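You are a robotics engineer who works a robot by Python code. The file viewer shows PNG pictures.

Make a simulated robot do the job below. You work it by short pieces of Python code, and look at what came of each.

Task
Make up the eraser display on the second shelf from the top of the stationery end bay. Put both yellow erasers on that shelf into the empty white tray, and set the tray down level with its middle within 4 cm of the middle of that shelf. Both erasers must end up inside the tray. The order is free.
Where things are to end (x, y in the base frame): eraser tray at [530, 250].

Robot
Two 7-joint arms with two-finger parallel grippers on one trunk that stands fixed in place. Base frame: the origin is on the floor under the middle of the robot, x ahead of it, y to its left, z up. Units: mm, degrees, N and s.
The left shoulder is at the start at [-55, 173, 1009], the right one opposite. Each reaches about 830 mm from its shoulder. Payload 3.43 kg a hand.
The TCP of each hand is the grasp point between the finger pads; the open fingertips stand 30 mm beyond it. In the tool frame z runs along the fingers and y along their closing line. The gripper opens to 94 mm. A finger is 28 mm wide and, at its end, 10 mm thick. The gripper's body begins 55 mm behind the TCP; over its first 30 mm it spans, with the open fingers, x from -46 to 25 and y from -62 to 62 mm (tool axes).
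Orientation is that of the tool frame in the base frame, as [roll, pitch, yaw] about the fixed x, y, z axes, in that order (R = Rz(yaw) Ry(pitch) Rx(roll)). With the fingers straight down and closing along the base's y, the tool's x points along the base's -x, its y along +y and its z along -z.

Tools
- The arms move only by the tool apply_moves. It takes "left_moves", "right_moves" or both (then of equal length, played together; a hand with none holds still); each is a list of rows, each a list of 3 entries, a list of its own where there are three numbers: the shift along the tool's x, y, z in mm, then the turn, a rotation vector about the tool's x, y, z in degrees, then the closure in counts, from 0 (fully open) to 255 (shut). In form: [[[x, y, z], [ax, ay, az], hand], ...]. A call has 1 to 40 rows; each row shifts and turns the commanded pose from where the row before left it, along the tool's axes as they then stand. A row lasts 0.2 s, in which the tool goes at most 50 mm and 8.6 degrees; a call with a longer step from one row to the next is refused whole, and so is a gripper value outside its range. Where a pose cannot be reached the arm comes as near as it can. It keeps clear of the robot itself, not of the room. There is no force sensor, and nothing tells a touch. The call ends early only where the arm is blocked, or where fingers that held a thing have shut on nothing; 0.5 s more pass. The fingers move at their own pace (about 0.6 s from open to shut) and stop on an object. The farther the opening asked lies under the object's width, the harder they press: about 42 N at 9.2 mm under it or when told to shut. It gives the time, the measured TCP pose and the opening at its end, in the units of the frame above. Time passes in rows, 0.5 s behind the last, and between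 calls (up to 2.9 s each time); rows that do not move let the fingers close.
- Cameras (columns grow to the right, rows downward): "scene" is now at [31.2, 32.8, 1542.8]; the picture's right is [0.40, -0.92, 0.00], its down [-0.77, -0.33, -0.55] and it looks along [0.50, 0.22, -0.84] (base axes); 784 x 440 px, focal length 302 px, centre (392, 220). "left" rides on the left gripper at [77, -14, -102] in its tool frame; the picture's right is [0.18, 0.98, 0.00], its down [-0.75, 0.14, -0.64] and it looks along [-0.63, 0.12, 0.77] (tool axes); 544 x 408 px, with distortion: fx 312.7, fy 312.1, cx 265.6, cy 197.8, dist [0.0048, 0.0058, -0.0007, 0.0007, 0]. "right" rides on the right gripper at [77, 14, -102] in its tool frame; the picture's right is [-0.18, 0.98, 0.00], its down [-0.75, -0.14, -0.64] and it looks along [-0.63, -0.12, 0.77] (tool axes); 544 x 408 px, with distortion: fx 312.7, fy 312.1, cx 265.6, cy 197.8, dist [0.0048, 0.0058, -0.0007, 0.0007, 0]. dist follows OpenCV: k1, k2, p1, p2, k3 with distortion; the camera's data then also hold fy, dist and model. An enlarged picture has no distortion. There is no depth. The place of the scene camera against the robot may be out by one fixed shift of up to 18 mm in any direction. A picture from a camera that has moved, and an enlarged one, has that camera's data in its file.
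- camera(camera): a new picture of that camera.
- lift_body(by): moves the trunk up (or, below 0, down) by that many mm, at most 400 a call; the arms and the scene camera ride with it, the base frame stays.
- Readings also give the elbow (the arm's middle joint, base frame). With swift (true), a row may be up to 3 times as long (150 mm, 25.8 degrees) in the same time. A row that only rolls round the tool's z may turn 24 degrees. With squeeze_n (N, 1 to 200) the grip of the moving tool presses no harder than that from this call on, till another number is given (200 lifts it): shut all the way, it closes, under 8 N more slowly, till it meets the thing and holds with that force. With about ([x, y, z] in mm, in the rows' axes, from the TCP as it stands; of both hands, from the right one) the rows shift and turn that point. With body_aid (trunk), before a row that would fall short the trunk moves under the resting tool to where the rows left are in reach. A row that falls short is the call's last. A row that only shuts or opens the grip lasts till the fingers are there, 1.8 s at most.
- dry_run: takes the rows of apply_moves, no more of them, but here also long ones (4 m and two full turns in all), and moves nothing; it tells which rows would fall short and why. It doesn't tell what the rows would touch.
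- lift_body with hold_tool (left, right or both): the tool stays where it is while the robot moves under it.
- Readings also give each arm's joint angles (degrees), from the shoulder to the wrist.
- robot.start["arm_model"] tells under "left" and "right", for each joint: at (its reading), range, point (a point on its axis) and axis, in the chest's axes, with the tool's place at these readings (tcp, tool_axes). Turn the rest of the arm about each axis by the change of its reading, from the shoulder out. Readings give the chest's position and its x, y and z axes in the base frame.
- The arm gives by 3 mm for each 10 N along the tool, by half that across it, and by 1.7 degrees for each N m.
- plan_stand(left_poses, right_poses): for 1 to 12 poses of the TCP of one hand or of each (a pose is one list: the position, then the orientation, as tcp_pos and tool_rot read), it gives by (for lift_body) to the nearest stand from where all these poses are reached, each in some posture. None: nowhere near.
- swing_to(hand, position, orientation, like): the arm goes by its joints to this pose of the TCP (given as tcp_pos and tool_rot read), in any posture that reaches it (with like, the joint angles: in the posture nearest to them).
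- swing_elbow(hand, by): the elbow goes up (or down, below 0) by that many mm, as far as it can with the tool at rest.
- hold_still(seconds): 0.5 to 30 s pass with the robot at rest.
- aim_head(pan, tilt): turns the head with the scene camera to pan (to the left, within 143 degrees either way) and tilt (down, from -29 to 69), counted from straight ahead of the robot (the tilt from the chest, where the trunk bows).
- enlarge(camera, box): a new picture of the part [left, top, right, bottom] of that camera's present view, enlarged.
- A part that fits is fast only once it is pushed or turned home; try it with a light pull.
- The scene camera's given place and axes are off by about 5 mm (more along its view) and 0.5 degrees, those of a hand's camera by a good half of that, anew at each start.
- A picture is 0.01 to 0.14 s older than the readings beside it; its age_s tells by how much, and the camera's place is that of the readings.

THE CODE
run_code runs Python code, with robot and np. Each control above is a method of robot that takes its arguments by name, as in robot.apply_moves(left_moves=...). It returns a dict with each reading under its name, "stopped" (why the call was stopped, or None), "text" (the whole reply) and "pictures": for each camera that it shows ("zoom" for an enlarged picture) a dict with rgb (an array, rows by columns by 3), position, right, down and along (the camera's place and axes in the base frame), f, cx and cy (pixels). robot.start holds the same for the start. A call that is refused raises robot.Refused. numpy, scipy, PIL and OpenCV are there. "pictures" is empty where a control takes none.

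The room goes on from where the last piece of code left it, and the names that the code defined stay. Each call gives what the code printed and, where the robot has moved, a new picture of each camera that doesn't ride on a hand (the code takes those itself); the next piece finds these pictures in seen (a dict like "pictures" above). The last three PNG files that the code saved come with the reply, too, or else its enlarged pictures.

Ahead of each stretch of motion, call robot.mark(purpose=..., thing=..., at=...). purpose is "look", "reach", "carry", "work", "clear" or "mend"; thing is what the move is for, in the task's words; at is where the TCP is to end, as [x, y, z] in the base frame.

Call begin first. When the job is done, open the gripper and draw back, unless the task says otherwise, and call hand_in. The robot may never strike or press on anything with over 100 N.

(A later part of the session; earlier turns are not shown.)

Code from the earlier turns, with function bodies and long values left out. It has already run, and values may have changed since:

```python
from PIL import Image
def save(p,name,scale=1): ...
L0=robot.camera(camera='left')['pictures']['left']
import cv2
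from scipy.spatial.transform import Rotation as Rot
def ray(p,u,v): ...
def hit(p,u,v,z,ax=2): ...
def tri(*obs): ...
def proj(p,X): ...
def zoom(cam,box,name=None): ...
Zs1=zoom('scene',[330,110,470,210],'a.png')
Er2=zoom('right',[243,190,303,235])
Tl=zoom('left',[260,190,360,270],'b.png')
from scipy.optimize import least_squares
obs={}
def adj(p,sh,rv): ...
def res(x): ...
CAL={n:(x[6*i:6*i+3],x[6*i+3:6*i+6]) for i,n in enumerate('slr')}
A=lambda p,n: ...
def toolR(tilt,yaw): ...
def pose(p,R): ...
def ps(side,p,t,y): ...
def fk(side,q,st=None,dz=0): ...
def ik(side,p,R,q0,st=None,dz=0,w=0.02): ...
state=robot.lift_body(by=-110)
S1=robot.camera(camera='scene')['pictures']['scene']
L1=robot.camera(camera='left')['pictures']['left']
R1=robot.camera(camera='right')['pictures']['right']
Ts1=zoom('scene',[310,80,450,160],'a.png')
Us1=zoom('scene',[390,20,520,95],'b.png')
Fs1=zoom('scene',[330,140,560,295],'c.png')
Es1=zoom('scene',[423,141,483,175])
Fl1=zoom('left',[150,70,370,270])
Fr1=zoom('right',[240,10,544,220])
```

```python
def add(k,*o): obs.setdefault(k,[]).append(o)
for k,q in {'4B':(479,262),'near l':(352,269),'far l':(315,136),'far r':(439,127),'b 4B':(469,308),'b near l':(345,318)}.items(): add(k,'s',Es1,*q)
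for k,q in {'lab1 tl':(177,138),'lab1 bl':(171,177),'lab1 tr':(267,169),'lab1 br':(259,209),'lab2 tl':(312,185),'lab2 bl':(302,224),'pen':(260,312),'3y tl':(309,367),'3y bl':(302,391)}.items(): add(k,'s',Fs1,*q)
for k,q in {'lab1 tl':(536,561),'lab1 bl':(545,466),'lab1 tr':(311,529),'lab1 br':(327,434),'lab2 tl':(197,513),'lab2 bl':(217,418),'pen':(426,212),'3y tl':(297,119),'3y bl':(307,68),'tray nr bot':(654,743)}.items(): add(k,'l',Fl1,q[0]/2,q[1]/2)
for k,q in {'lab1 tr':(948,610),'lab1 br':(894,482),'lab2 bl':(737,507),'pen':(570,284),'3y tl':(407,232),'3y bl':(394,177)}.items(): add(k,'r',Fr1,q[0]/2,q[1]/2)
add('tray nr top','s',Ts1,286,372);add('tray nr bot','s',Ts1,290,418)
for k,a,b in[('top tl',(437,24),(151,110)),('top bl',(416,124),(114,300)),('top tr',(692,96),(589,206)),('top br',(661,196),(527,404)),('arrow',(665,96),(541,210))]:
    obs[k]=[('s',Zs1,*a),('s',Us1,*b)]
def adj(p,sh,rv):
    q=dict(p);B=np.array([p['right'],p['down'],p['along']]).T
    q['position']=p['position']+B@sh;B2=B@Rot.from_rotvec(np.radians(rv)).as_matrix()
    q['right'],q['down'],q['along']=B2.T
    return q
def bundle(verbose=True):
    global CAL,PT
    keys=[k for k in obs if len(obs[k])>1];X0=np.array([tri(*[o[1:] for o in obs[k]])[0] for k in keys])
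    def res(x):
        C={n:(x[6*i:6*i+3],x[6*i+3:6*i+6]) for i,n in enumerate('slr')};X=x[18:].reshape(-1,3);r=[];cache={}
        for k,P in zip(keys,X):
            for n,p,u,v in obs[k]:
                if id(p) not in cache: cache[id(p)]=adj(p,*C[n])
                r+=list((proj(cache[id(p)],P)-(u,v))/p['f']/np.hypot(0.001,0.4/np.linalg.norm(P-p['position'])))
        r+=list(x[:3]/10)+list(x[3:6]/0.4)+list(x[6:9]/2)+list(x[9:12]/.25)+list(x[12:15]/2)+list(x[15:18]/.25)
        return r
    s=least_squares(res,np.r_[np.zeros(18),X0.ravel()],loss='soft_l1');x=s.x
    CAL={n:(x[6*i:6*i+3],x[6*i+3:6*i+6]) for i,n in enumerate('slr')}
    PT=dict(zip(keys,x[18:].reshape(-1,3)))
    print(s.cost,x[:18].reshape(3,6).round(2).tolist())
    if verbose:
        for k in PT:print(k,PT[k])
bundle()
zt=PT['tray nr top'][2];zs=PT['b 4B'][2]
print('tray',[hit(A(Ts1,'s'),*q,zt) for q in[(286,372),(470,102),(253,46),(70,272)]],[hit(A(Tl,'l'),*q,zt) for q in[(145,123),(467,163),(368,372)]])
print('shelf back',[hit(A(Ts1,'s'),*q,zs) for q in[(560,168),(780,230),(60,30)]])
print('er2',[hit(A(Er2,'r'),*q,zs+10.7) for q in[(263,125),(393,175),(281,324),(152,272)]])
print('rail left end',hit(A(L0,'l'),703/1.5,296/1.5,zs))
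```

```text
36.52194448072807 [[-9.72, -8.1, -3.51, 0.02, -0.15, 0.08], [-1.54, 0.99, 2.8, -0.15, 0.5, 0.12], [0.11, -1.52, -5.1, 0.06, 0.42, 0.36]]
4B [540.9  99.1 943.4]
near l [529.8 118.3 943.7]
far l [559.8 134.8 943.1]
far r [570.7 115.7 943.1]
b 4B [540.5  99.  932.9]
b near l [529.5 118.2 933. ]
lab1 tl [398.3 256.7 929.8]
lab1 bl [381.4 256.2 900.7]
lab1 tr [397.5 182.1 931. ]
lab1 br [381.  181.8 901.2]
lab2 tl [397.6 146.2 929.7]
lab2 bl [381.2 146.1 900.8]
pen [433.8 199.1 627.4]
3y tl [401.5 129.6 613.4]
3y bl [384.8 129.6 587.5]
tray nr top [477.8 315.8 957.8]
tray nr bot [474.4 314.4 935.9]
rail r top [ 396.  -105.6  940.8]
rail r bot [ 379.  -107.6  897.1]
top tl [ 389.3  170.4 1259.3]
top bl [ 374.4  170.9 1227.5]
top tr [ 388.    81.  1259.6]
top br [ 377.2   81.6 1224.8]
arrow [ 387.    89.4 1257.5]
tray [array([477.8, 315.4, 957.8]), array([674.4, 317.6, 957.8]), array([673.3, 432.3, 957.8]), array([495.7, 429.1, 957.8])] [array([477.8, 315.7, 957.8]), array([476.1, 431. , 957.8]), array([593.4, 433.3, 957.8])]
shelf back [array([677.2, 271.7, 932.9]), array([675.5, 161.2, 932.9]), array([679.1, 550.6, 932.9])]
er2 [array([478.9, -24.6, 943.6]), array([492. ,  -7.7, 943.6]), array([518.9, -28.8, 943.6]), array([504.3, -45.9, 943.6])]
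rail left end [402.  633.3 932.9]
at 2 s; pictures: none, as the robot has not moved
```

```python
def TR(side,st=None):
    st=st or state
    return np.array(st[side+'_tcp_pos']),Rot.from_euler('xyz',st[side+'_tool_rot'],degrees=True)
def intool(p,side,st=None):
    t,R=TR(side,st);q=dict(p);q['position']=R.inv().apply(p['position']-t)
    for k in('right','down','along'):q[k]=R.inv().apply(p[k])
    return q
def rect(p,f,us,vs):
    U,V=np.meshgrid(us,vs);P=f(U,V)-p['position'];z=P@p['along']
    mx=(p['cx']+p['f']*(P@p['right'])/z).astype('float32');my=(p['cy']+p.get('fy',p['f'])*(P@p['down'])/z).astype('float32')
    return cv2.remap(np.ascontiguousarray(p['rgb']).astype('uint8'),mx,my,cv2.INTER_CUBIC)
ims=[]
for side,P,yy in(('left',L1,47),('left',L1,-47),('right',R1,-47),('right',R1,47)):
    q=intool(P,side);us=np.arange(-25,25,1/6);vs=np.arange(-50,45,1/6)
    im=rect(q,lambda U,V:np.stack([U,U*0+yy,V],-1),us,vs);im=np.clip(im*1.8,0,255).astype('uint8')
    for a in range(-20,25,10):cv2.line(im,((a+25)*6,0),((a+25)*6,600),(255,0,0) if a==0 else(255,255,0),1)
    for a in range(-40,45,10):cv2.line(im,(0,(a+50)*6),(300,(a+50)*6),(255,0,0) if a==0 else(255,255,0),1)
    ims.append(im)
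Image.fromarray(np.hstack(ims)).save('a.png')
zoom('scene',[180,110,400,245],'b.png');zoom('scene',[400,90,740,280],'c.png');
```

```text
at 2 s; pictures: a.png, b.png, c.png
```

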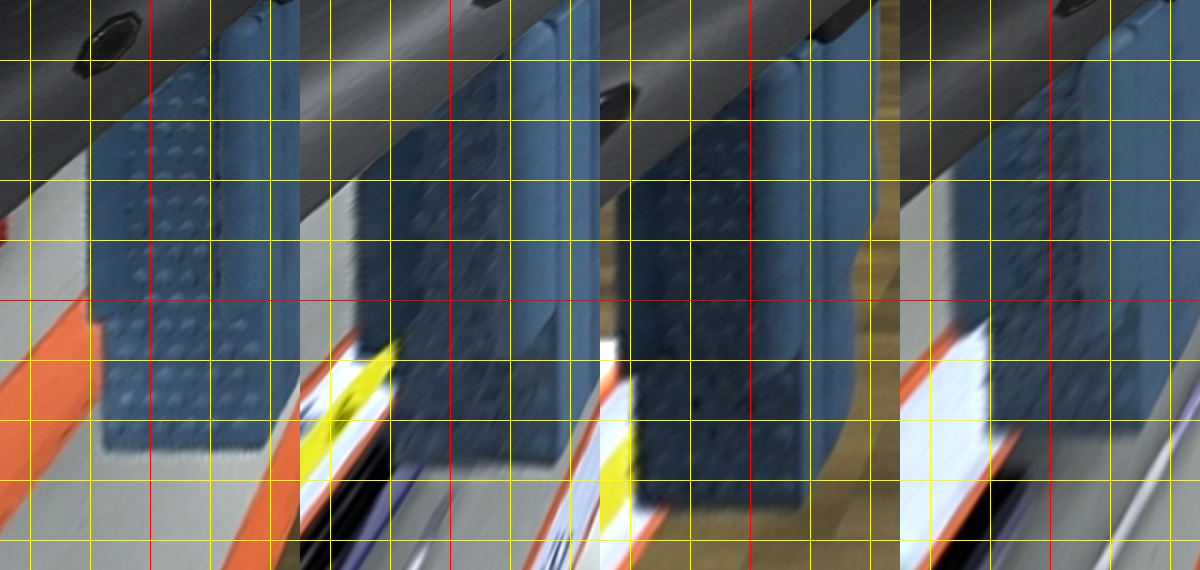

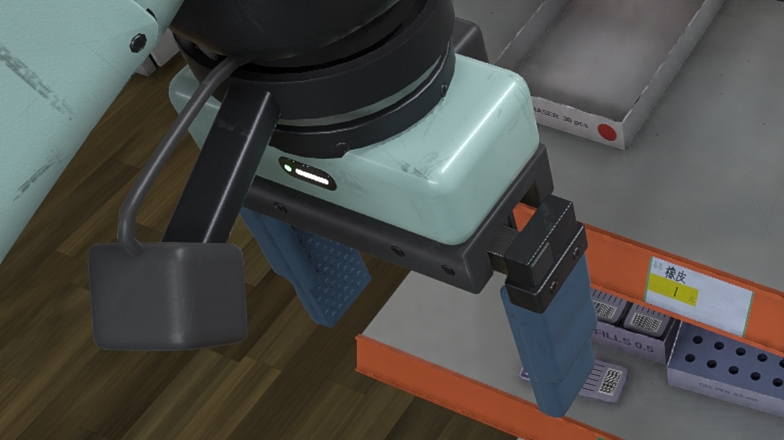

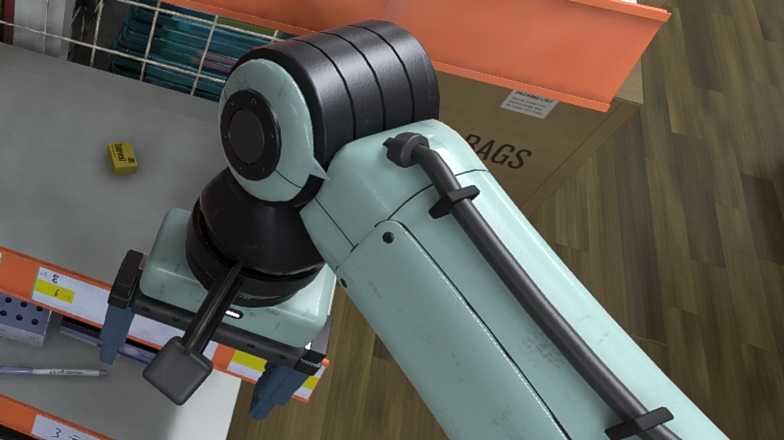

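```python
from scipy.interpolate import PchipInterpolator
from scipy.spatial.transform import Slerp
G=lambda mm:int(round(np.clip((94-mm)/94*255,0,255)))
grip={'left':0,'right':0}
def path(side,wps,n=None,v=32,w=6.5):
    # wps: (pos,R,grip counts); smooth curve through them, eased at both ends
    p0,R0_=TR(side);P=np.array([p0]+[a[0] for a in wps],float);Rs=Rot.concatenate([R0_]+[a[1] for a in wps]);g=[grip[side]]+[a[2] for a in wps]
    d=[max(np.linalg.norm(P[i+1]-P[i])/v,np.degrees((Rs[i].inv()*Rs[i+1]).magnitude())/w,1e-3) for i in range(len(wps))]
    s=np.r_[0,np.cumsum(d)];n=n or int(np.ceil(s[-1]+2))
    k=np.arange(n)+.5;sp=np.minimum(1,np.minimum(k/1.6,(n-k)/2.4));u=np.minimum(np.cumsum(sp)/sp.sum()*s[-1],s[-1])
    return list(zip(PchipInterpolator(s,P)(u),Slerp(s,Rs)(u),np.interp(u,s,g)))
def rows(side,poses):
    p,R=TR(side);out=[]
    for q,Q,g in poses:
        out.append([[float(a) for a in R.inv().apply(q-p)],[float(a) for a in np.degrees((R.inv()*Q).as_rotvec())],int(round(g))]);p,R=q,Q
    return out
def skel(side,q):
    t,T,P,ax=fk(side,q);S=[]
    for a in np.linspace(0,1,4):S.append((*(P[2]+a*(P[3]-P[2])),60))
    for a in np.linspace(0,.75,5):S.append((*(P[4]+a*(P[5]-P[4])),62))
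    for a in(-25,25):S.append((*(P[5]+a*ax[5]),38))
    S.append((*(t+T@[0,0,-135]),48))
    for y in(-35,35):S.append((*(t+T@[-10,y,-80]),42))
    S.append((*(t+T@[85,0,-112]),32))
    for y in(-30,30):S.append((*(t+T@[0,y,0]),25))
    return np.array(S)
def check(**pl):
    n=max(len(v) for v in pl.values());q={s:np.array(state[s+'_joint angles']) for s in('left','right')};top={s:[] for s in pl};oth=[]
    for i in range(n):
        for s in pl:
            q[s],e=ik(s,pl[s][i][0],pl[s][i][1],q[s]);S=skel(s,q[s])
            top[s].append(int((np.linalg.norm(S[:,:3]-np.clip(S[:,:3],[374,-115,TOPZ],[700,640,1400]),axis=1)-S[:,3]).min()))
        a,b=skel('left',q['left']),skel('right',q['right'])
        oth.append(int((np.linalg.norm(a[:,None,:3]-b[None,:,:3],axis=2)-a[:,None,3]-b[None,:,3]).min()))
    print('top shelf',top,'\narms',oth,q)
    print(robot.dry_run(**{s+'_moves':rows(s,pl[s]) for s in pl})['text'])
def go(left=None,right=None,**kw):
    global state
    pl={s:v for s,v in(('left',left),('right',right)) if v}
    r=robot.apply_moves(**{s+'_moves':rows(s,pl[s]) for s in pl},**kw)
    for s in pl:grip[s]=int(round(pl[s][-1][2]))
    state=r;print(r['stopped'],r['text']);return r
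TOPZ=1212
pl=path('left',[([490,316,1005],toolR(45,0),G(44))],n=13)
pr=path('right',[([463,-72,1010],toolR(45,51),G(62))],n=13)
check(left=pl,right=pr)
```

```text
top shelf {'left': [121, 101, 81, 62, 47, 37, 26, 18, 19, 22, 21, 26, 29], 'right': [21, 20, 18, 15, 11, 7, 2, 6, 11, 7, 14, 24, 27]} 
arms [114, 128, 140, 149, 160, 174, 190, 208, 227, 247, 261, 269, 272] {'left': array([ 21.8,   6.7,  20.8,  83. , -20.5,  34.3,  -2.4]), 'right': array([ -6.9,  13.2,  10.1,  81.2,   7.9,  46.4, -48.9])}
every row is in reach
at 2 s; pictures: scene
```

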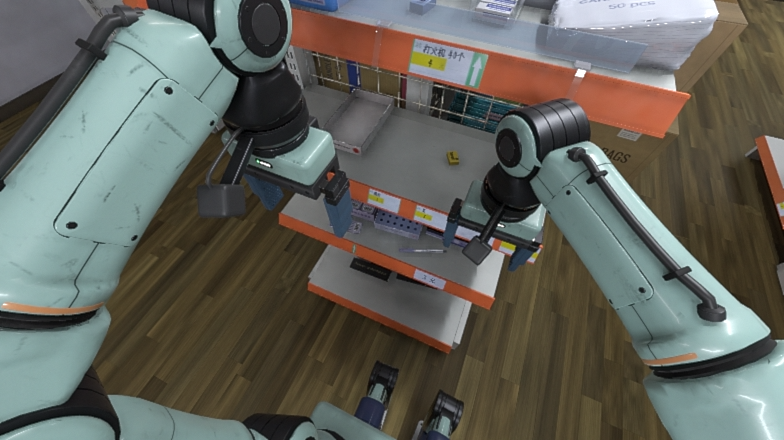

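```python
pl=path('left',[([345,278,1050],toolR(29,0),G(65)),([485,316,1005],toolR(45,0),G(44))],n=13)
pr=path('right',[([365,-40,1015],toolR(28,26),G(78)),([460,-76,1008],toolR(45,51),G(62))],n=13)
check(left=pl,right=pr)
```

```text
top shelf {'left': [122, 107, 92, 79, 70, 64, 54, 45, 42, 40, 32, 31, 31], 'right': [24, 32, 37, 41, 43, 43, 42, 36, 37, 29, 23, 28, 32]} 
arms [112, 124, 134, 141, 153, 167, 184, 204, 226, 248, 263, 273, 276] {'left': array([ 18.9,   5.6,  17.1,  84.3, -18.9,  33.7,  -3.4]), 'right': array([-10.2,  12.3,   5.2,  82.3,  10.5,  46.2, -51.1])}
every row is in reach
at 2 s; pictures: scene
```

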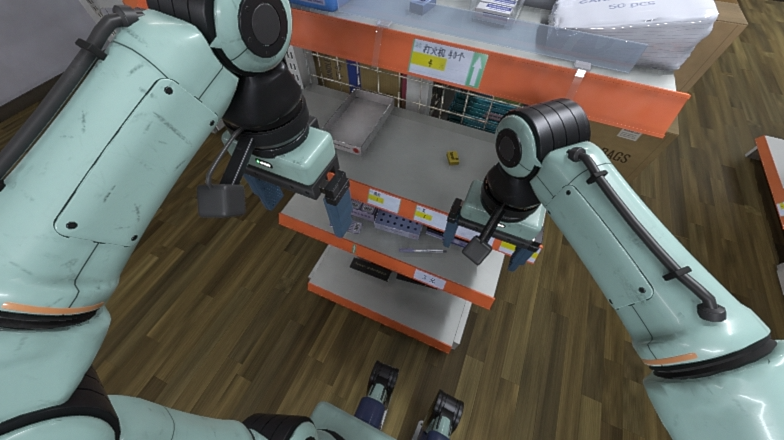

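```python
state1=state
robot.mark(purpose='reach',thing='eraser tray',at=[485,316,1005])
go(left=pl,right=pr);state2=state
L2=robot.camera(camera='left')['pictures']['left'];save(L2,'a.png',2)
R2=robot.camera(camera='right')['pictures']['right'];save(R2,'b.png',2)
```

```text
None clock: 5.1
left_tcp_pos: [485.0, 314.4, 1005.4]
left_tool_rot: [-179.7, 45.2, -179.6]
left_finger_gap: 45.0
left_joint angles: [17.1, 5.6, 15.2, 84.3, -18.5, 33.6, -3.3]
left_elbow: [42.8, 290.5, 1177.4]
right_tcp_pos: [460.1, -77.8, 1008.5]
right_tool_rot: [179.9, 45.1, -129.1]
right_finger_gap: 61.4
right_joint angles: [-10.6, 12.3, 4.4, 82.2, 11.2, 46.3, -51.8]
right_elbow: [77.4, -259.4, 1173.5]
left joints allow a turn about the tool's z of: [170.0, -180.0]
right joints allow a turn about the tool's z of: [230.0, -130.0]
trunk travel left (down, up): [-175.0, 160.0]
chest position: [-107.5, 0.0, 905.4]
chest axes: [[0.9816, 0.0, -0.1909], [0.0, 1.0, 0.0], [0.1909, 0.0, 0.9816]]
head pan, tilt: [23.6, 56.7]
at 5 s; pictures: scene, a.png, b.png
```

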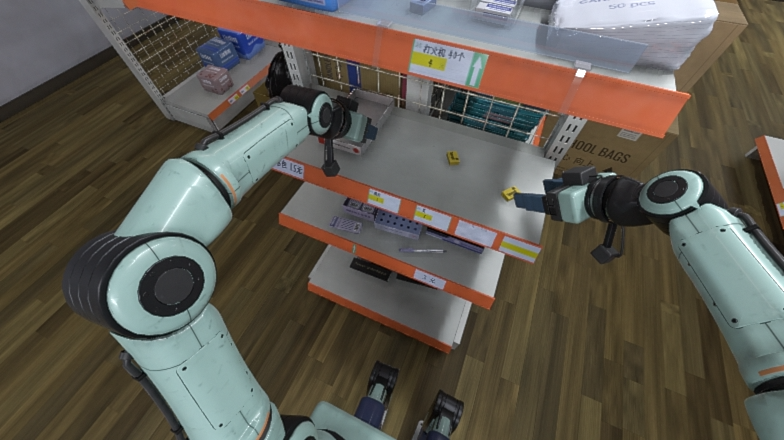

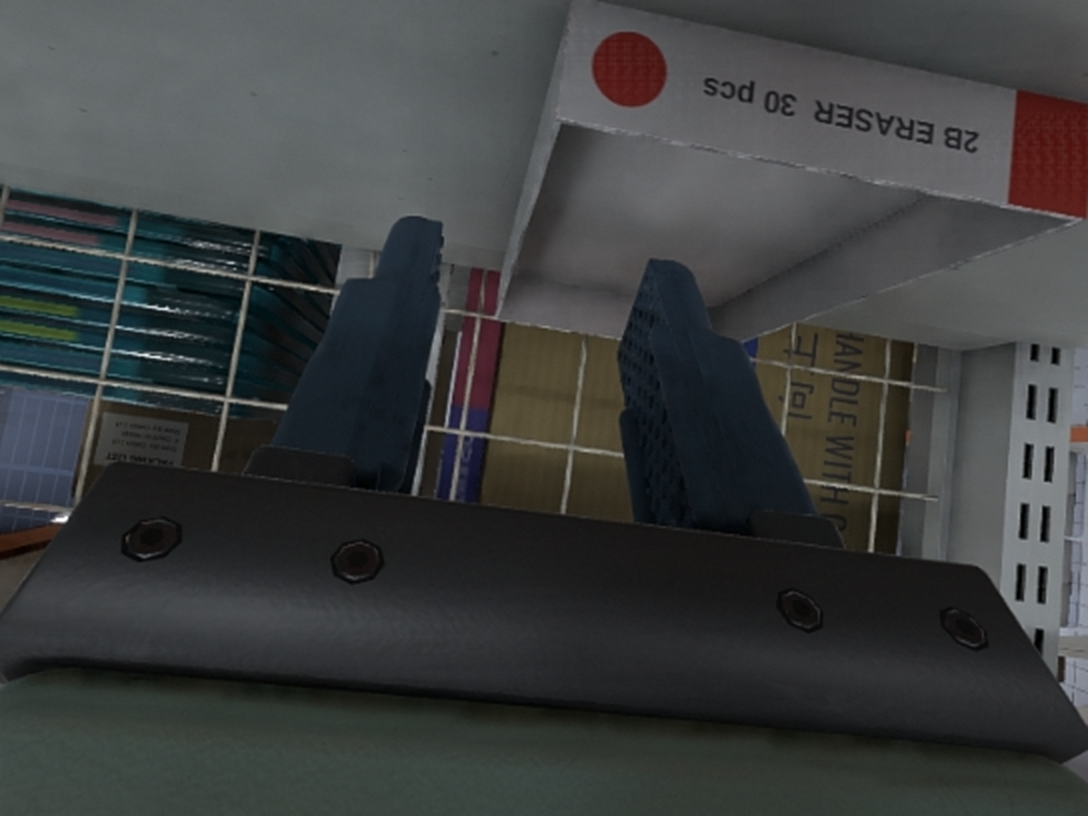

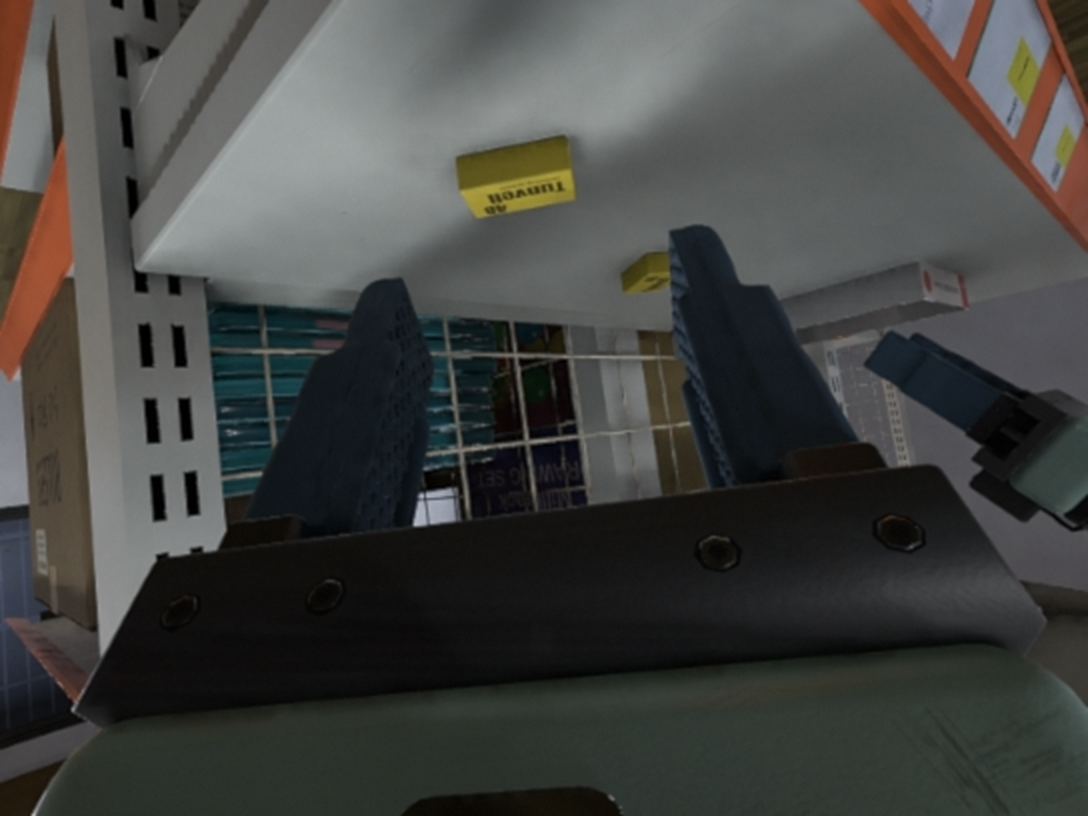

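```python
Er3=zoom('right',[170,50,370,200]);save(Er3,'a.png',2)
Er4=zoom('right',[384,100,544,220]);save(Er4,'b.png',2)
Es2=zoom('scene',[485,165,585,221],'c.png')
```

```text
at 5 s; pictures: a.png, b.png, c.png
```

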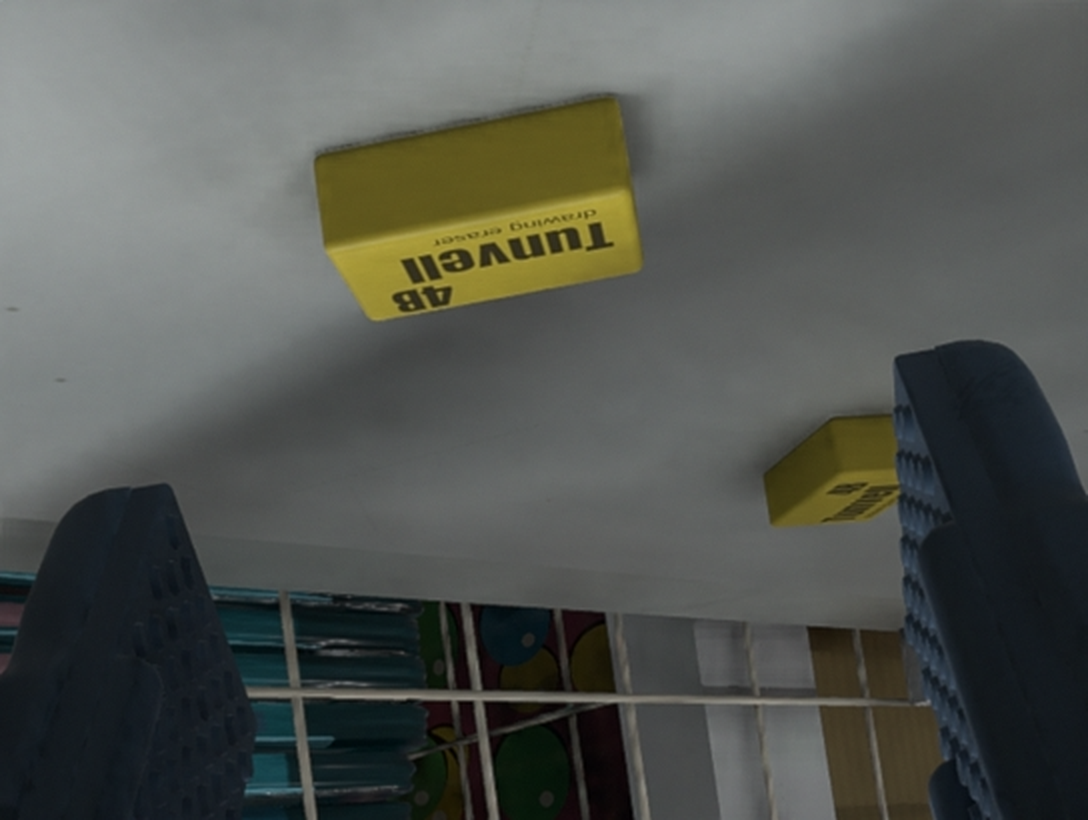

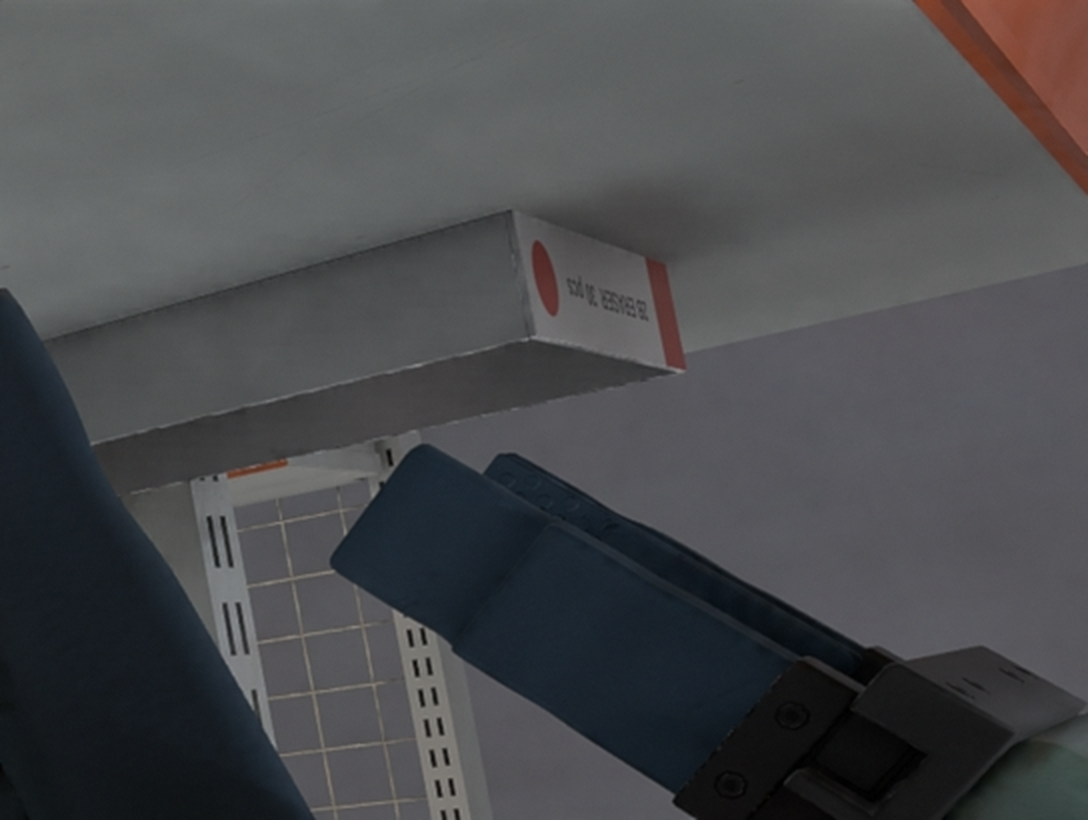

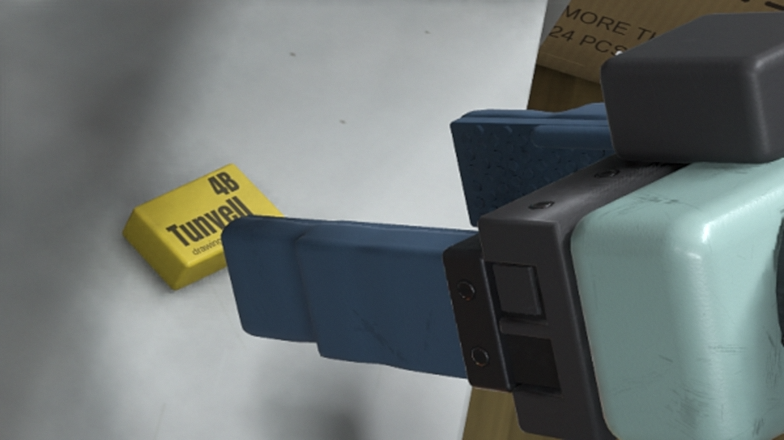

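```python
for k,a,b,d in[('e2 dT',(263,125),(630,187),(186,267)),('e2 T',(393,175),(642,270),(134,210)),('e2 4B',(281,324),(371,323),(233,162)),('e2 r',(152,272),(324,247),None),('e2 b',(263,73),(618,96),(176,291))]:
    obs[k]=[('r',Er2,*a),('r',Er3,b[0]/2,b[1]/2)]+([('s',Es2,*d)] if d else [])
for k,q in{'4B':(836,470),'b 4B':(832,418),'far r':(772,527)}.items():add(k,'r',Er3,q[0]/2,q[1]/2)
for k,q in{'tray nr top':(531,338),'tray nr bot':(512,210),'tray nl top':(686,371),'tray nl bot':(666,264)}.items():add(k,'r',Er4,q[0]/2,q[1]/2)
for k,q in{'tray nr top':(557,120),'tray fr top':(498,319),'tray fl top':(743,342)}.items():add(k,'l',L2,q[0]/2,q[1]/2)
add('tray nl top','l',Tl,467,163);add('tray nl bot','l',Tl,453,113);add('tray fr top','s',Ts1,470,102);add('tray fl top','s',Ts1,253,46)
def W(side,st,v):
    t,R=TR(side,st);return t+R.apply(v)
known=[('r',Er3,447,178.5,W('right',state2,[13.5,30.7,30])),('r',Er3,85,242,W('right',state2,[13.5,-30.7,30])),('r',Er3,128,359,W('right',state2,[-13.5,-30.7,30])),
('s',Es2,451,123,W('right',state2,[-13.5,-30.7,30])),('s',Es2,472,225,W('right',state2,[13.5,-30.7,30])),
('l',L2,221,111,W('left',state2,[13.5,-22.5,30])),('l',L2,325,129.5,W('left',state2,[13.5,22.5,30])),('l',L2,308.5,176,W('left',state2,[-13.5,22.5,30])),('r',Er4,249.5,226.5,W('left',state2,[13.5,22.5,30]))]
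for n,side,P,yy,pts in[('l','left',L1,47,[(-7.8,25),(19.3,25)]),('l','left',L1,-47,[(-8.8,27.2),(18,27.5)]),('r','right',R1,-47,[(-19,34.5),(8.5,34.8)]),('r','right',R1,47,[(-10.2,22),(15.5,22.5)])]:
    for (a,b),xx in zip(pts,(-13.5,13.5)):known.append((n,P,*proj(P,W(side,state1,[a,yy,b])),W(side,state1,[xx,yy,30])))
def bundle(show=None):
    global CAL,PT,NU
    keys=[k for k in obs if len(obs[k])>1];X0=np.array([tri(*[o[1:] for o in obs[k]])[0] for k in keys])
    O=[(*o,i,None) for i,k in enumerate(keys) for o in obs[k]]+[(*o[:4],-1,o[4]) for o in known]
    pk=lambda p:tuple(np.round(p['position']/4).astype(int));ids=sorted({pk(o[1]) for o in O});m=len(ids)
    ci=np.array(['slr'.index(o[0]) for o in O]);pi=np.array([ids.index(pk(o[1])) for o in O]);xi=np.array([o[4] for o in O]);XK=np.array([o[5] if o[4]<0 else np.zeros(3) for o in O])
    B=np.array([[o[1]['right'],o[1]['down'],o[1]['along']] for o in O]);C0=np.array([o[1]['position'] for o in O]);D=np.array([b@ray(*o[1:4])[1] for b,o in zip(B,O)])
    def res(x):
        c=x[:18].reshape(3,6)[ci]+x[18:18+6*m].reshape(m,6)[pi];X=np.where(xi[:,None]<0,XK,x[18+6*m:].reshape(-1,3)[xi])
        v=np.einsum('nij,nj->ni',B,X-C0)-c[:,:3];d=np.linalg.norm(v,axis=1,keepdims=True)
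        e=np.cross(v/d,Rot.from_rotvec(np.radians(c[:,3:])).apply(D))/np.hypot(.001,np.where(xi[:,None]<0,.7,.4)/d)
        return np.r_[e.ravel(),x[:18]/np.repeat([10,.5,3,.3,3,.3],3),x[18:18+6*m]/np.tile(np.repeat([.6,.1],3),m)]
    s=least_squares(res,np.r_[np.zeros(18+6*m),X0.ravel()],loss='soft_l1',f_scale=2);x=s.x
    CAL={n:(x[6*i:6*i+3],x[6*i+3:6*i+6]) for i,n in enumerate('slr')};PT=dict(zip(keys,x[18+6*m:].reshape(-1,3)))
    print(s.cost,len(O),x[:18].reshape(3,6).round(2).tolist());NU=dict(zip(ids,x[18:18+6*m].reshape(m,6)))
    for k in NU:print(np.array(k)*4,NU[k].round(2).tolist())
    e=np.linalg.norm(s.fun[:3*len(O)].reshape(-1,3),axis=1)
    print('worst',[(keys[O[i][4]] if O[i][4]>=0 else 'tip',O[i][0],round(e[i],1)) for i in np.argsort(-e)[:6]])
    for k in PT:
        if show is None or show(k):print(k,PT[k])
bundle()
```

```text
49.63211931305555 141 [[-4.69, -4.49, -4.5, 0.23, -0.06, -0.21], [-0.29, 0.27, 6.23, -0.18, -0.25, -0.05], [-2.8, -0.61, -2.02, -0.18, -0.01, 0.26]]
[  32   32 1544] [-0.08, 0.09, 0.06, -0.02, 0.0, 0.03]
[  36   32 1432] [0.06, -0.11, -0.08, 0.03, -0.01, -0.04]
[ 116  212 1248] [-0.22, 0.31, 0.13, -0.01, -0.03, -0.02]
[ 116  212 1360] [0.23, 0.23, -0.1, -0.06, 0.1, 0.03]
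[ 220   12 1248] [0.23, 0.21, -0.57, 0.01, 0.15, -0.01]
[ 220   16 1140] [0.18, -0.77, 0.32, 0.02, -0.06, 0.02]
[ 360  300 1020] [-0.02, -0.56, 0.15, 0.05, -0.1, -0.01]
[ 368 -164 1024] [-0.56, 0.45, 0.13, -0.05, -0.06, 0.02]
worst [('tray fl top', 's', np.float64(9.4)), ('tray fl top', 'l', np.float64(1.8)), ('tip', 'r', np.float64(1.5)), ('lab1 br', 's', np.float64(1.4)), ('lab1 bl', 's', np.float64(1.2)), ('3y tl', 's', np.float64(1.1))]
4B [545.6  94.  940.9]
near l [534.1 113.4 941.6]
far l [564.1 129.9 941.1]
far r [573.9 110.6 942.3]
b 4B [544.5  93.8 931.2]
b near l [533.8 113.2 930.8]
lab1 tl [402.3 252.7 926. ]
lab1 bl [385.8 252.2 896.4]
lab1 tr [402.2 177.8 926.1]
lab1 br [385.8 177.4 896. ]
lab2 tl [401.8 141.6 926.2]
lab2 bl [385.6 141.3 896.3]
pen [438.6 192.4 622.8]
3y tl [405.2 122.2 611.5]
3y bl [388.5 122.1 585.8]
tray nr top [480.2 311.  956.7]
tray nr bot [479.4 310.7 931.2]
rail r top [ 403.2 -113.9  932.9]
rail r bot [ 385.4 -115.8  889.6]
top tl [ 387.4  164.7 1260.6]
top bl [ 372.7  165.1 1228.8]
top tr [ 386.5   75.6 1261. ]
top br [ 375.9   76.1 1226.2]
arrow [ 385.6   84.  1258.9]
e2 dT [483.  -30.1 941.3]
e2 T [496.4 -13.3 941.8]
e2 4B [523.1 -34.4 942.2]
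e2 r [509.4 -51.8 941.5]
e2 b [482.7 -30.1 930.9]
tray nl top [477.7 425.5 956.8]
tray nl bot [477.5 425.4 931.3]
tray fr top [679.4 314.5 955.8]
tray fl top [691.5 449.8 943.9]
at 5 s; pictures: none, as the robot has not moved
```

```python
obs['tray fl top']=obs['tray fl top'][1:]
bundle(lambda k:k.startswith(('tray','e2','b ','far','near','4B','rail')))
print('fl',hit(A(Ts1,'s'),253,46,956.5),'fr',hit(A(Ts1,'s'),470,102,956.5))
print('shelf back',[hit(A(Ts1,'s'),*q,931) for q in[(560,168),(780,230),(60,30)]],'rail left end',hit(A(L0,'l'),703/1.5,296/1.5,932),hit(A(L1,'l'),757/1.5,368/1.5,932))
pl=path('left',[([535,312.5,996],toolR(45,.7),G(36)),([563,312.5,968],toolR(45,1),G(26))],n=7)
check(left=pl)
pl2=path('left',[([563,312.5,968],toolR(45,1),G(26)),([556,305,982],toolR(45,1),255),([522,205,982],toolR(45,0),255),([517,195,968],toolR(45,0),255)],n=14)
check(left=pl2)
```

```text
26.51212983027802 139 [[-6.57, -5.68, -4.04, 0.16, 0.09, -0.1], [-0.57, 0.37, 5.73, -0.2, -0.19, 0.03], [-2.51, -0.67, -2.1, -0.19, -0.09, 0.29]]
[  32   32 1544] [-0.05, 0.12, 0.03, -0.01, -0.0, 0.01]
[  36   32 1432] [0.02, -0.14, -0.04, 0.02, 0.01, -0.02]
[ 116  212 1248] [-0.15, 0.27, 0.23, -0.0, -0.06, -0.03]
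[ 116  212 1360] [0.17, 0.23, -0.03, -0.06, 0.06, 0.03]
[ 220   12 1248] [0.32, 0.16, -0.54, 0.01, 0.14, 0.01]
[ 220   16 1140] [0.15, -0.73, 0.29, 0.02, -0.07, 0.01]
[ 360  300 1020] [-0.04, -0.51, -0.04, 0.05, -0.02, 0.0]
[ 368 -164 1024] [-0.62, 0.47, 0.14, -0.04, -0.06, 0.0]
worst [('tip', 'r', np.float64(1.6)), ('lab1 br', 's', np.float64(1.4)), ('lab1 bl', 's', np.float64(1.3)), ('tip', 'r', np.float64(1.2)), ('tip', 'r', np.float64(1.1)), ('3y tl', 's', np.float64(1.0))]
4B [545.6  93.7 940.9]
near l [534.2 113.1 941.4]
far l [564.3 129.6 940.9]
far r [574.  110.2 942.3]
b 4B [544.5  93.5 931.1]
b near l [534.  112.9 930.6]
tray nr top [480.7 311.  956.5]
tray nr bot [479.9 310.6 931.2]
rail r top [ 402.4 -113.6  933.8]
rail r bot [ 385.  -115.7  889.9]
e2 dT [482.9 -30.3 941.3]
e2 T [496.3 -13.5 941.8]
e2 4B [522.9 -34.7 942.3]
e2 r [509.2 -52.  941.5]
e2 b [482.5 -30.3 931. ]
tray nl top [478.4 425.7 956.7]
tray nl bot [478.2 425.7 931.2]
tray fr top [681.  314.8 955.4]
fl [676.6 428.1 956.5] fr [678.3 313.3 956.5]
shelf back [array([682.1, 267.4, 931. ]), array([681. , 156.4, 931. ]), array([682.6, 546.9, 931. ])] rail left end [403.7 623.5 932. ] [405.7 625.3 932. ]
top shelf {'left': [29, 20, 12, 10, 18, 26, 29]} 
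arms [276, 275, 275, 276, 276, 277, 277] {'left': array([ 11.9,  21.8,  13.5,  66.7, -25.8,  36.1,   1.2]), 'right': array([-10.6,  12.3,   4.4,  82.2,  11.2,  46.3, -51.8])}
every row is in reach
top shelf {'left': [31, 25, 26, 28, 29, 19, 17, 17, 18, 20, 22, 24, 32, 35]} 
arms [275, 274, 276, 277, 278, 273, 260, 242, 221, 200, 180, 165, 157, 154] {'left': array([ -5.7,  13.7,   7.1,  87.1, -46.5,  31.9,  30.7]), 'right': array([-10.6,  12.3,   4.4,  82.2,  11.2,  46.3, -51.8])}
every row is in reach
at 5 s; pictures: scene
```

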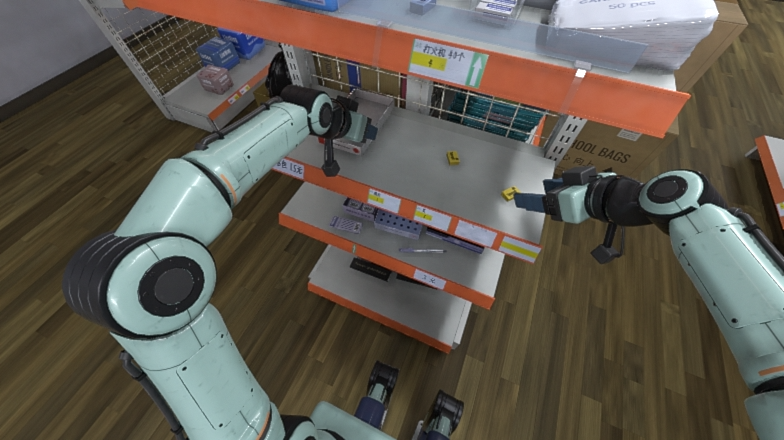

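```python
robot.mark(purpose='reach',thing='eraser tray',at=[563,313,968])
pl=path('left',[([563,313,968],toolR(45,.9),G(26))],n=6)
pl.append((pl[-1][0],pl[-1][1],255))
go(left=pl,squeeze_n=30);state3=state
L3=robot.camera(camera='left')['pictures']['left'];save(L3,'a.png',1.5)
zoom('right',[384,100,544,220],'b.png');zoom('scene',[310,70,490,170],'c.png');
```

```text
None clock: 7.5
left_tcp_pos: [561.8, 313.4, 968.0]
left_tool_rot: [179.8, 44.8, -179.4]
left_finger_gap: 1.8
left_joint angles: [12.2, 21.6, 13.6, 66.8, -25.3, 36.3, 0.4]
left_elbow: [118.3, 293.9, 1127.0]
right_tcp_pos: [459.9, -77.7, 1008.5]
right_tool_rot: [179.9, 45.1, -129.1]
right_finger_gap: 61.4
right_joint angles: [-10.6, 12.3, 4.4, 82.3, 11.1, 46.3, -51.7]
right_elbow: [77.4, -259.4, 1173.5]
left joints allow a turn about the tool's z of: [190.0, -210.0]
trunk travel left (down, up): [-175.0, 160.0]
chest position: [-107.5, 0.0, 905.4]
chest axes: [[0.9816, 0.0, -0.1909], [0.0, 1.0, 0.0], [0.1909, 0.0, 0.9816]]
head pan, tilt: [23.6, 56.7]
at 8 s; pictures: scene, a.png, b.png, c.png
```

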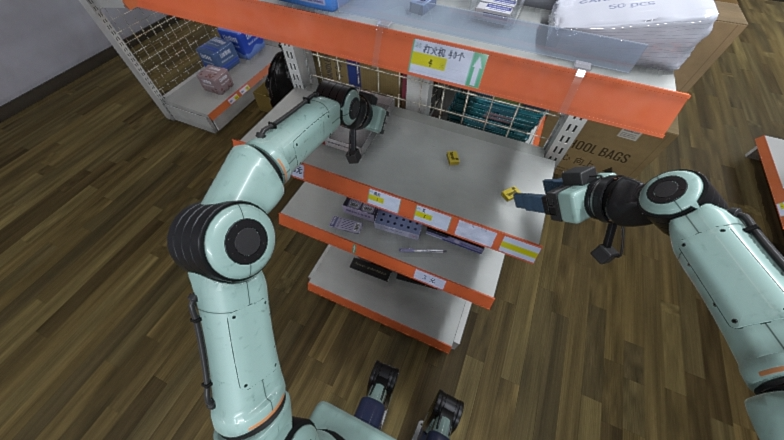

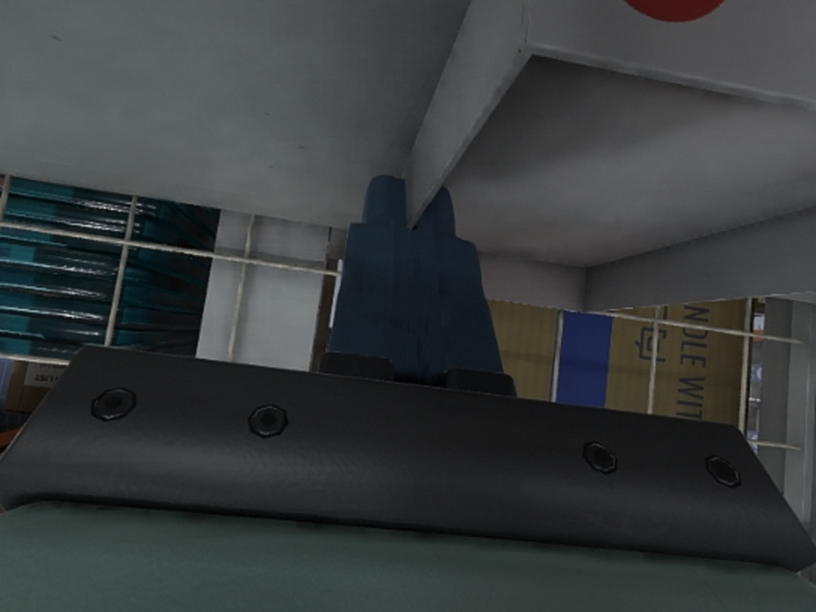

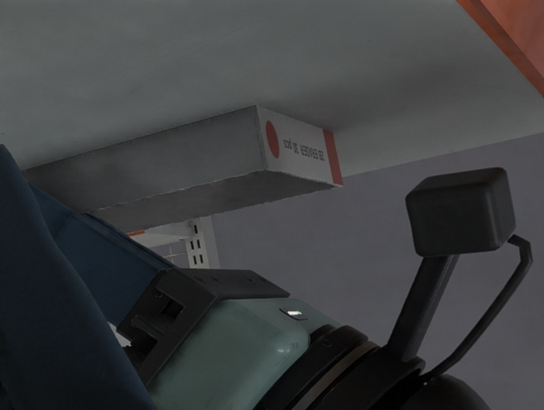

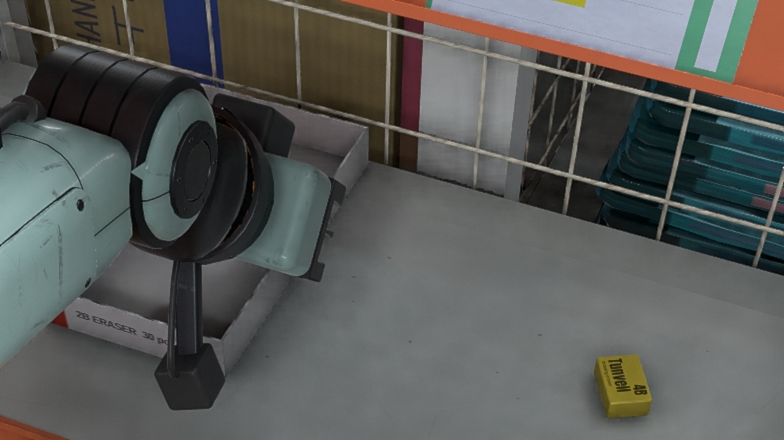

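```python
t,Rn=TR('left');Re=Rot.from_euler('z',-.8,degrees=True)*Rn
pl=path('left',[([554,310,979],Rn,255),([519,201,979],Re,255),([515,194.5,968],Re,255)],n=11)
robot.mark(purpose='carry',thing='eraser tray',at=[515,194.5,968])
go(left=pl);state4=state
L4=robot.camera(camera='left')['pictures']['left'];save(L4,'a.png',1.5)
Tr4=zoom('right',[384,70,544,190],'b.png');Ts4=zoom('scene',[320,90,500,190],'c.png');
```

```text
None clock: 10.1
left_tcp_pos: [515.7, 195.3, 967.1]
left_tool_rot: [179.8, 44.7, 179.6]
left_finger_gap: 2.2
left_joint angles: [-6.1, 13.4, 6.6, 87.3, -45.9, 31.9, 30.0]
left_elbow: [80.8, 261.3, 1164.5]
right_tcp_pos: [459.8, -77.7, 1008.6]
right_tool_rot: [179.9, 45.1, -129.1]
right_finger_gap: 61.4
right_joint angles: [-10.6, 12.3, 4.4, 82.3, 11.1, 46.3, -51.7]
right_elbow: [77.4, -259.4, 1173.5]
left joints allow a turn about the tool's z of: [210.0, -220.0]
trunk travel left (down, up): [-175.0, 160.0]
chest position: [-107.5, 0.0, 905.4]
chest axes: [[0.9816, 0.0, -0.1908], [0.0, 1.0, 0.0], [0.1908, 0.0, 0.9816]]
head pan, tilt: [23.6, 56.7]
at 10 s; pictures: scene, a.png, b.png, c.png
```

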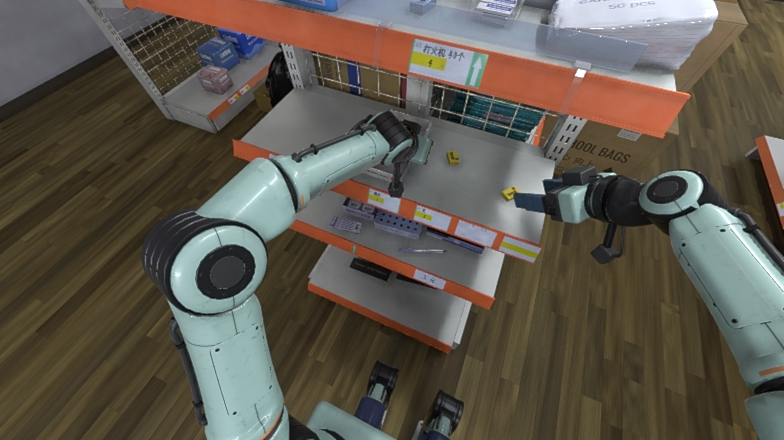

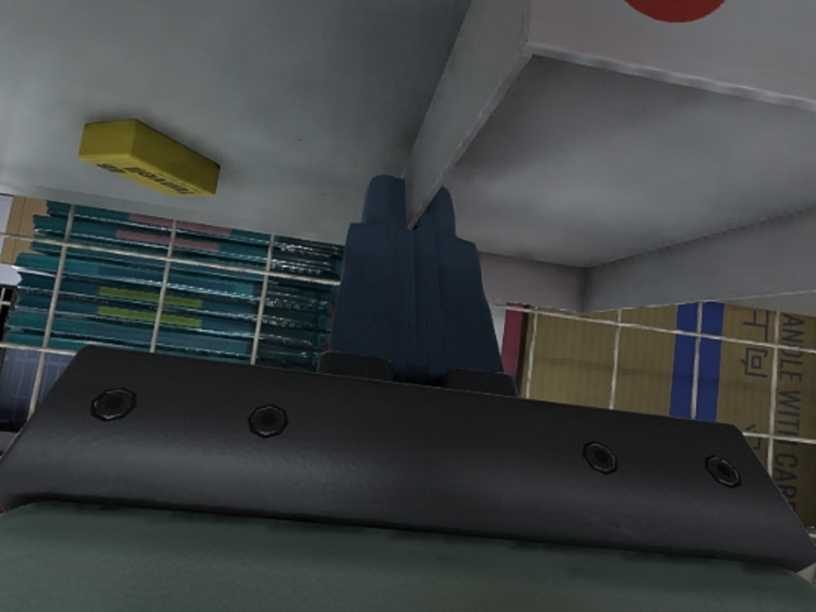

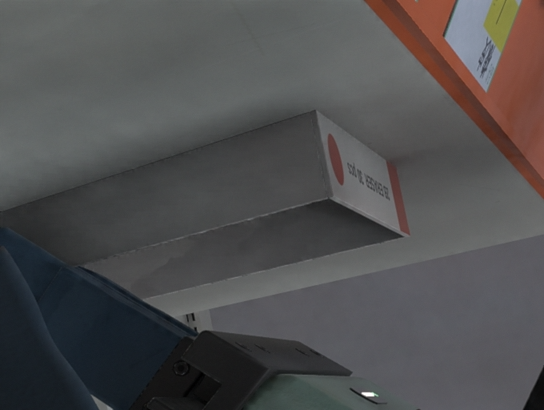

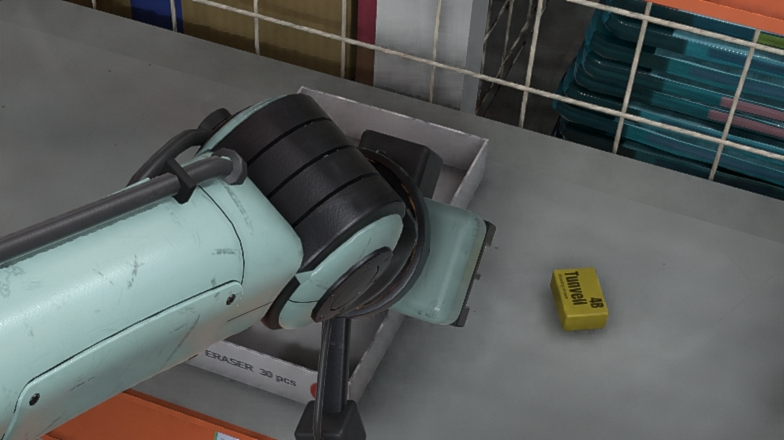

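```python
El4=zoom('left',[40,60,160,150]);save(El4,'a.png',2)
for k in('4B','near l','far l','far r','b 4B','b near l'):print(k,2*proj(A(El4,'l'),PT[k]))
def tcp_for(c,yaw,z,tilt=45):
    R=toolR(tilt,yaw);return np.array([c[0],c[1],z])-R.apply([14,0,30]),R
g1,Rg1=tcp_for((554.5,111.7),29,933.2);print(g1)
t,Rn=TR('left');grip['left']=G(24)
pl=path('left',[([513,194,998],toolR(45,2),G(26)),([528,135,997],toolR(45,22),G(44)),(g1+[-5,-1,16],Rg1,G(46)),(g1,Rg1,G(46))],n=12);grip['left']=255
check(left=pl)
for p,R,g in pl:
    h=(94-g/255*94)/2;print(p,'inner finger corner',p+R.apply([14,h,30]),p+R.apply([14,h+10,30]))
```

```text
4B [109.4 414. ]
near l [407.6 405.3]
far l [934.  636.6]
far r [646.2 652.9]
b 4B [130.  219.6]
b near l [442.2 185. ]
[544.6 106.2 964.3]
top shelf {'left': [31, 19, 17, 15, 12, 9, 7, 5, 9, 18, 28, 30]} 
arms [155, 157, 154, 145, 133, 119, 106, 87, 59, 39, 37, 37] {'left': array([-27.5,  32.7,   0. ,  67.3, -66.8,  60.9,  74.1]), 'right': array([-10.6,  12.3,   4.4,  82.3,  11.1,  46.3, -51.7])}
every row is in reach
[514.9 195.2 974.5] inner finger corner [526.1 207.5 943.3] [526.  217.5 943.4]
[513.2 194.5 994.5] inner finger corner [524.2 207.6 963.3] [524.  217.6 963.3]
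[513.2 192.5 998. ] inner finger corner [523.5 207.2 966.9] [522.8 217.2 966.9]
[514.7 185.6 997.9] inner finger corner [523.8 202.6 966.8] [522.5 212.5 966.8]
[517.2 174.8 997.8] inner finger corner [524.9 193.9 966.7] [523.  203.7 966.7]
[520.6 161.5 997.6] inner finger corner [526.6 182.6 966.5] [524.  192.3 966.5]
[524.4 147.4 997.3] inner finger corner [528.6 170.4 966.2] [525.4 179.9 966.2]
[528.4 133.8 996.9] inner finger corner [530.5 158.4 965.8] [526.7 167.7 965.8]
[534.  115.2 990.6] inner finger corner [534.4 140.4 959.5] [530.  149.4 959.5]
[540.1 105.2 979.1] inner finger corner [538.9 130.9 948. ] [534.  139.6 948. ]
[543.5 105.7 968.5] inner finger corner [542.2 131.3 937.3] [537.4 140.1 937.3]
[544.6 106.2 964.3] inner finger corner [543.3 131.9 933.2] [538.5 140.6 933.2]
at 10 s; pictures: scene, a.png
```

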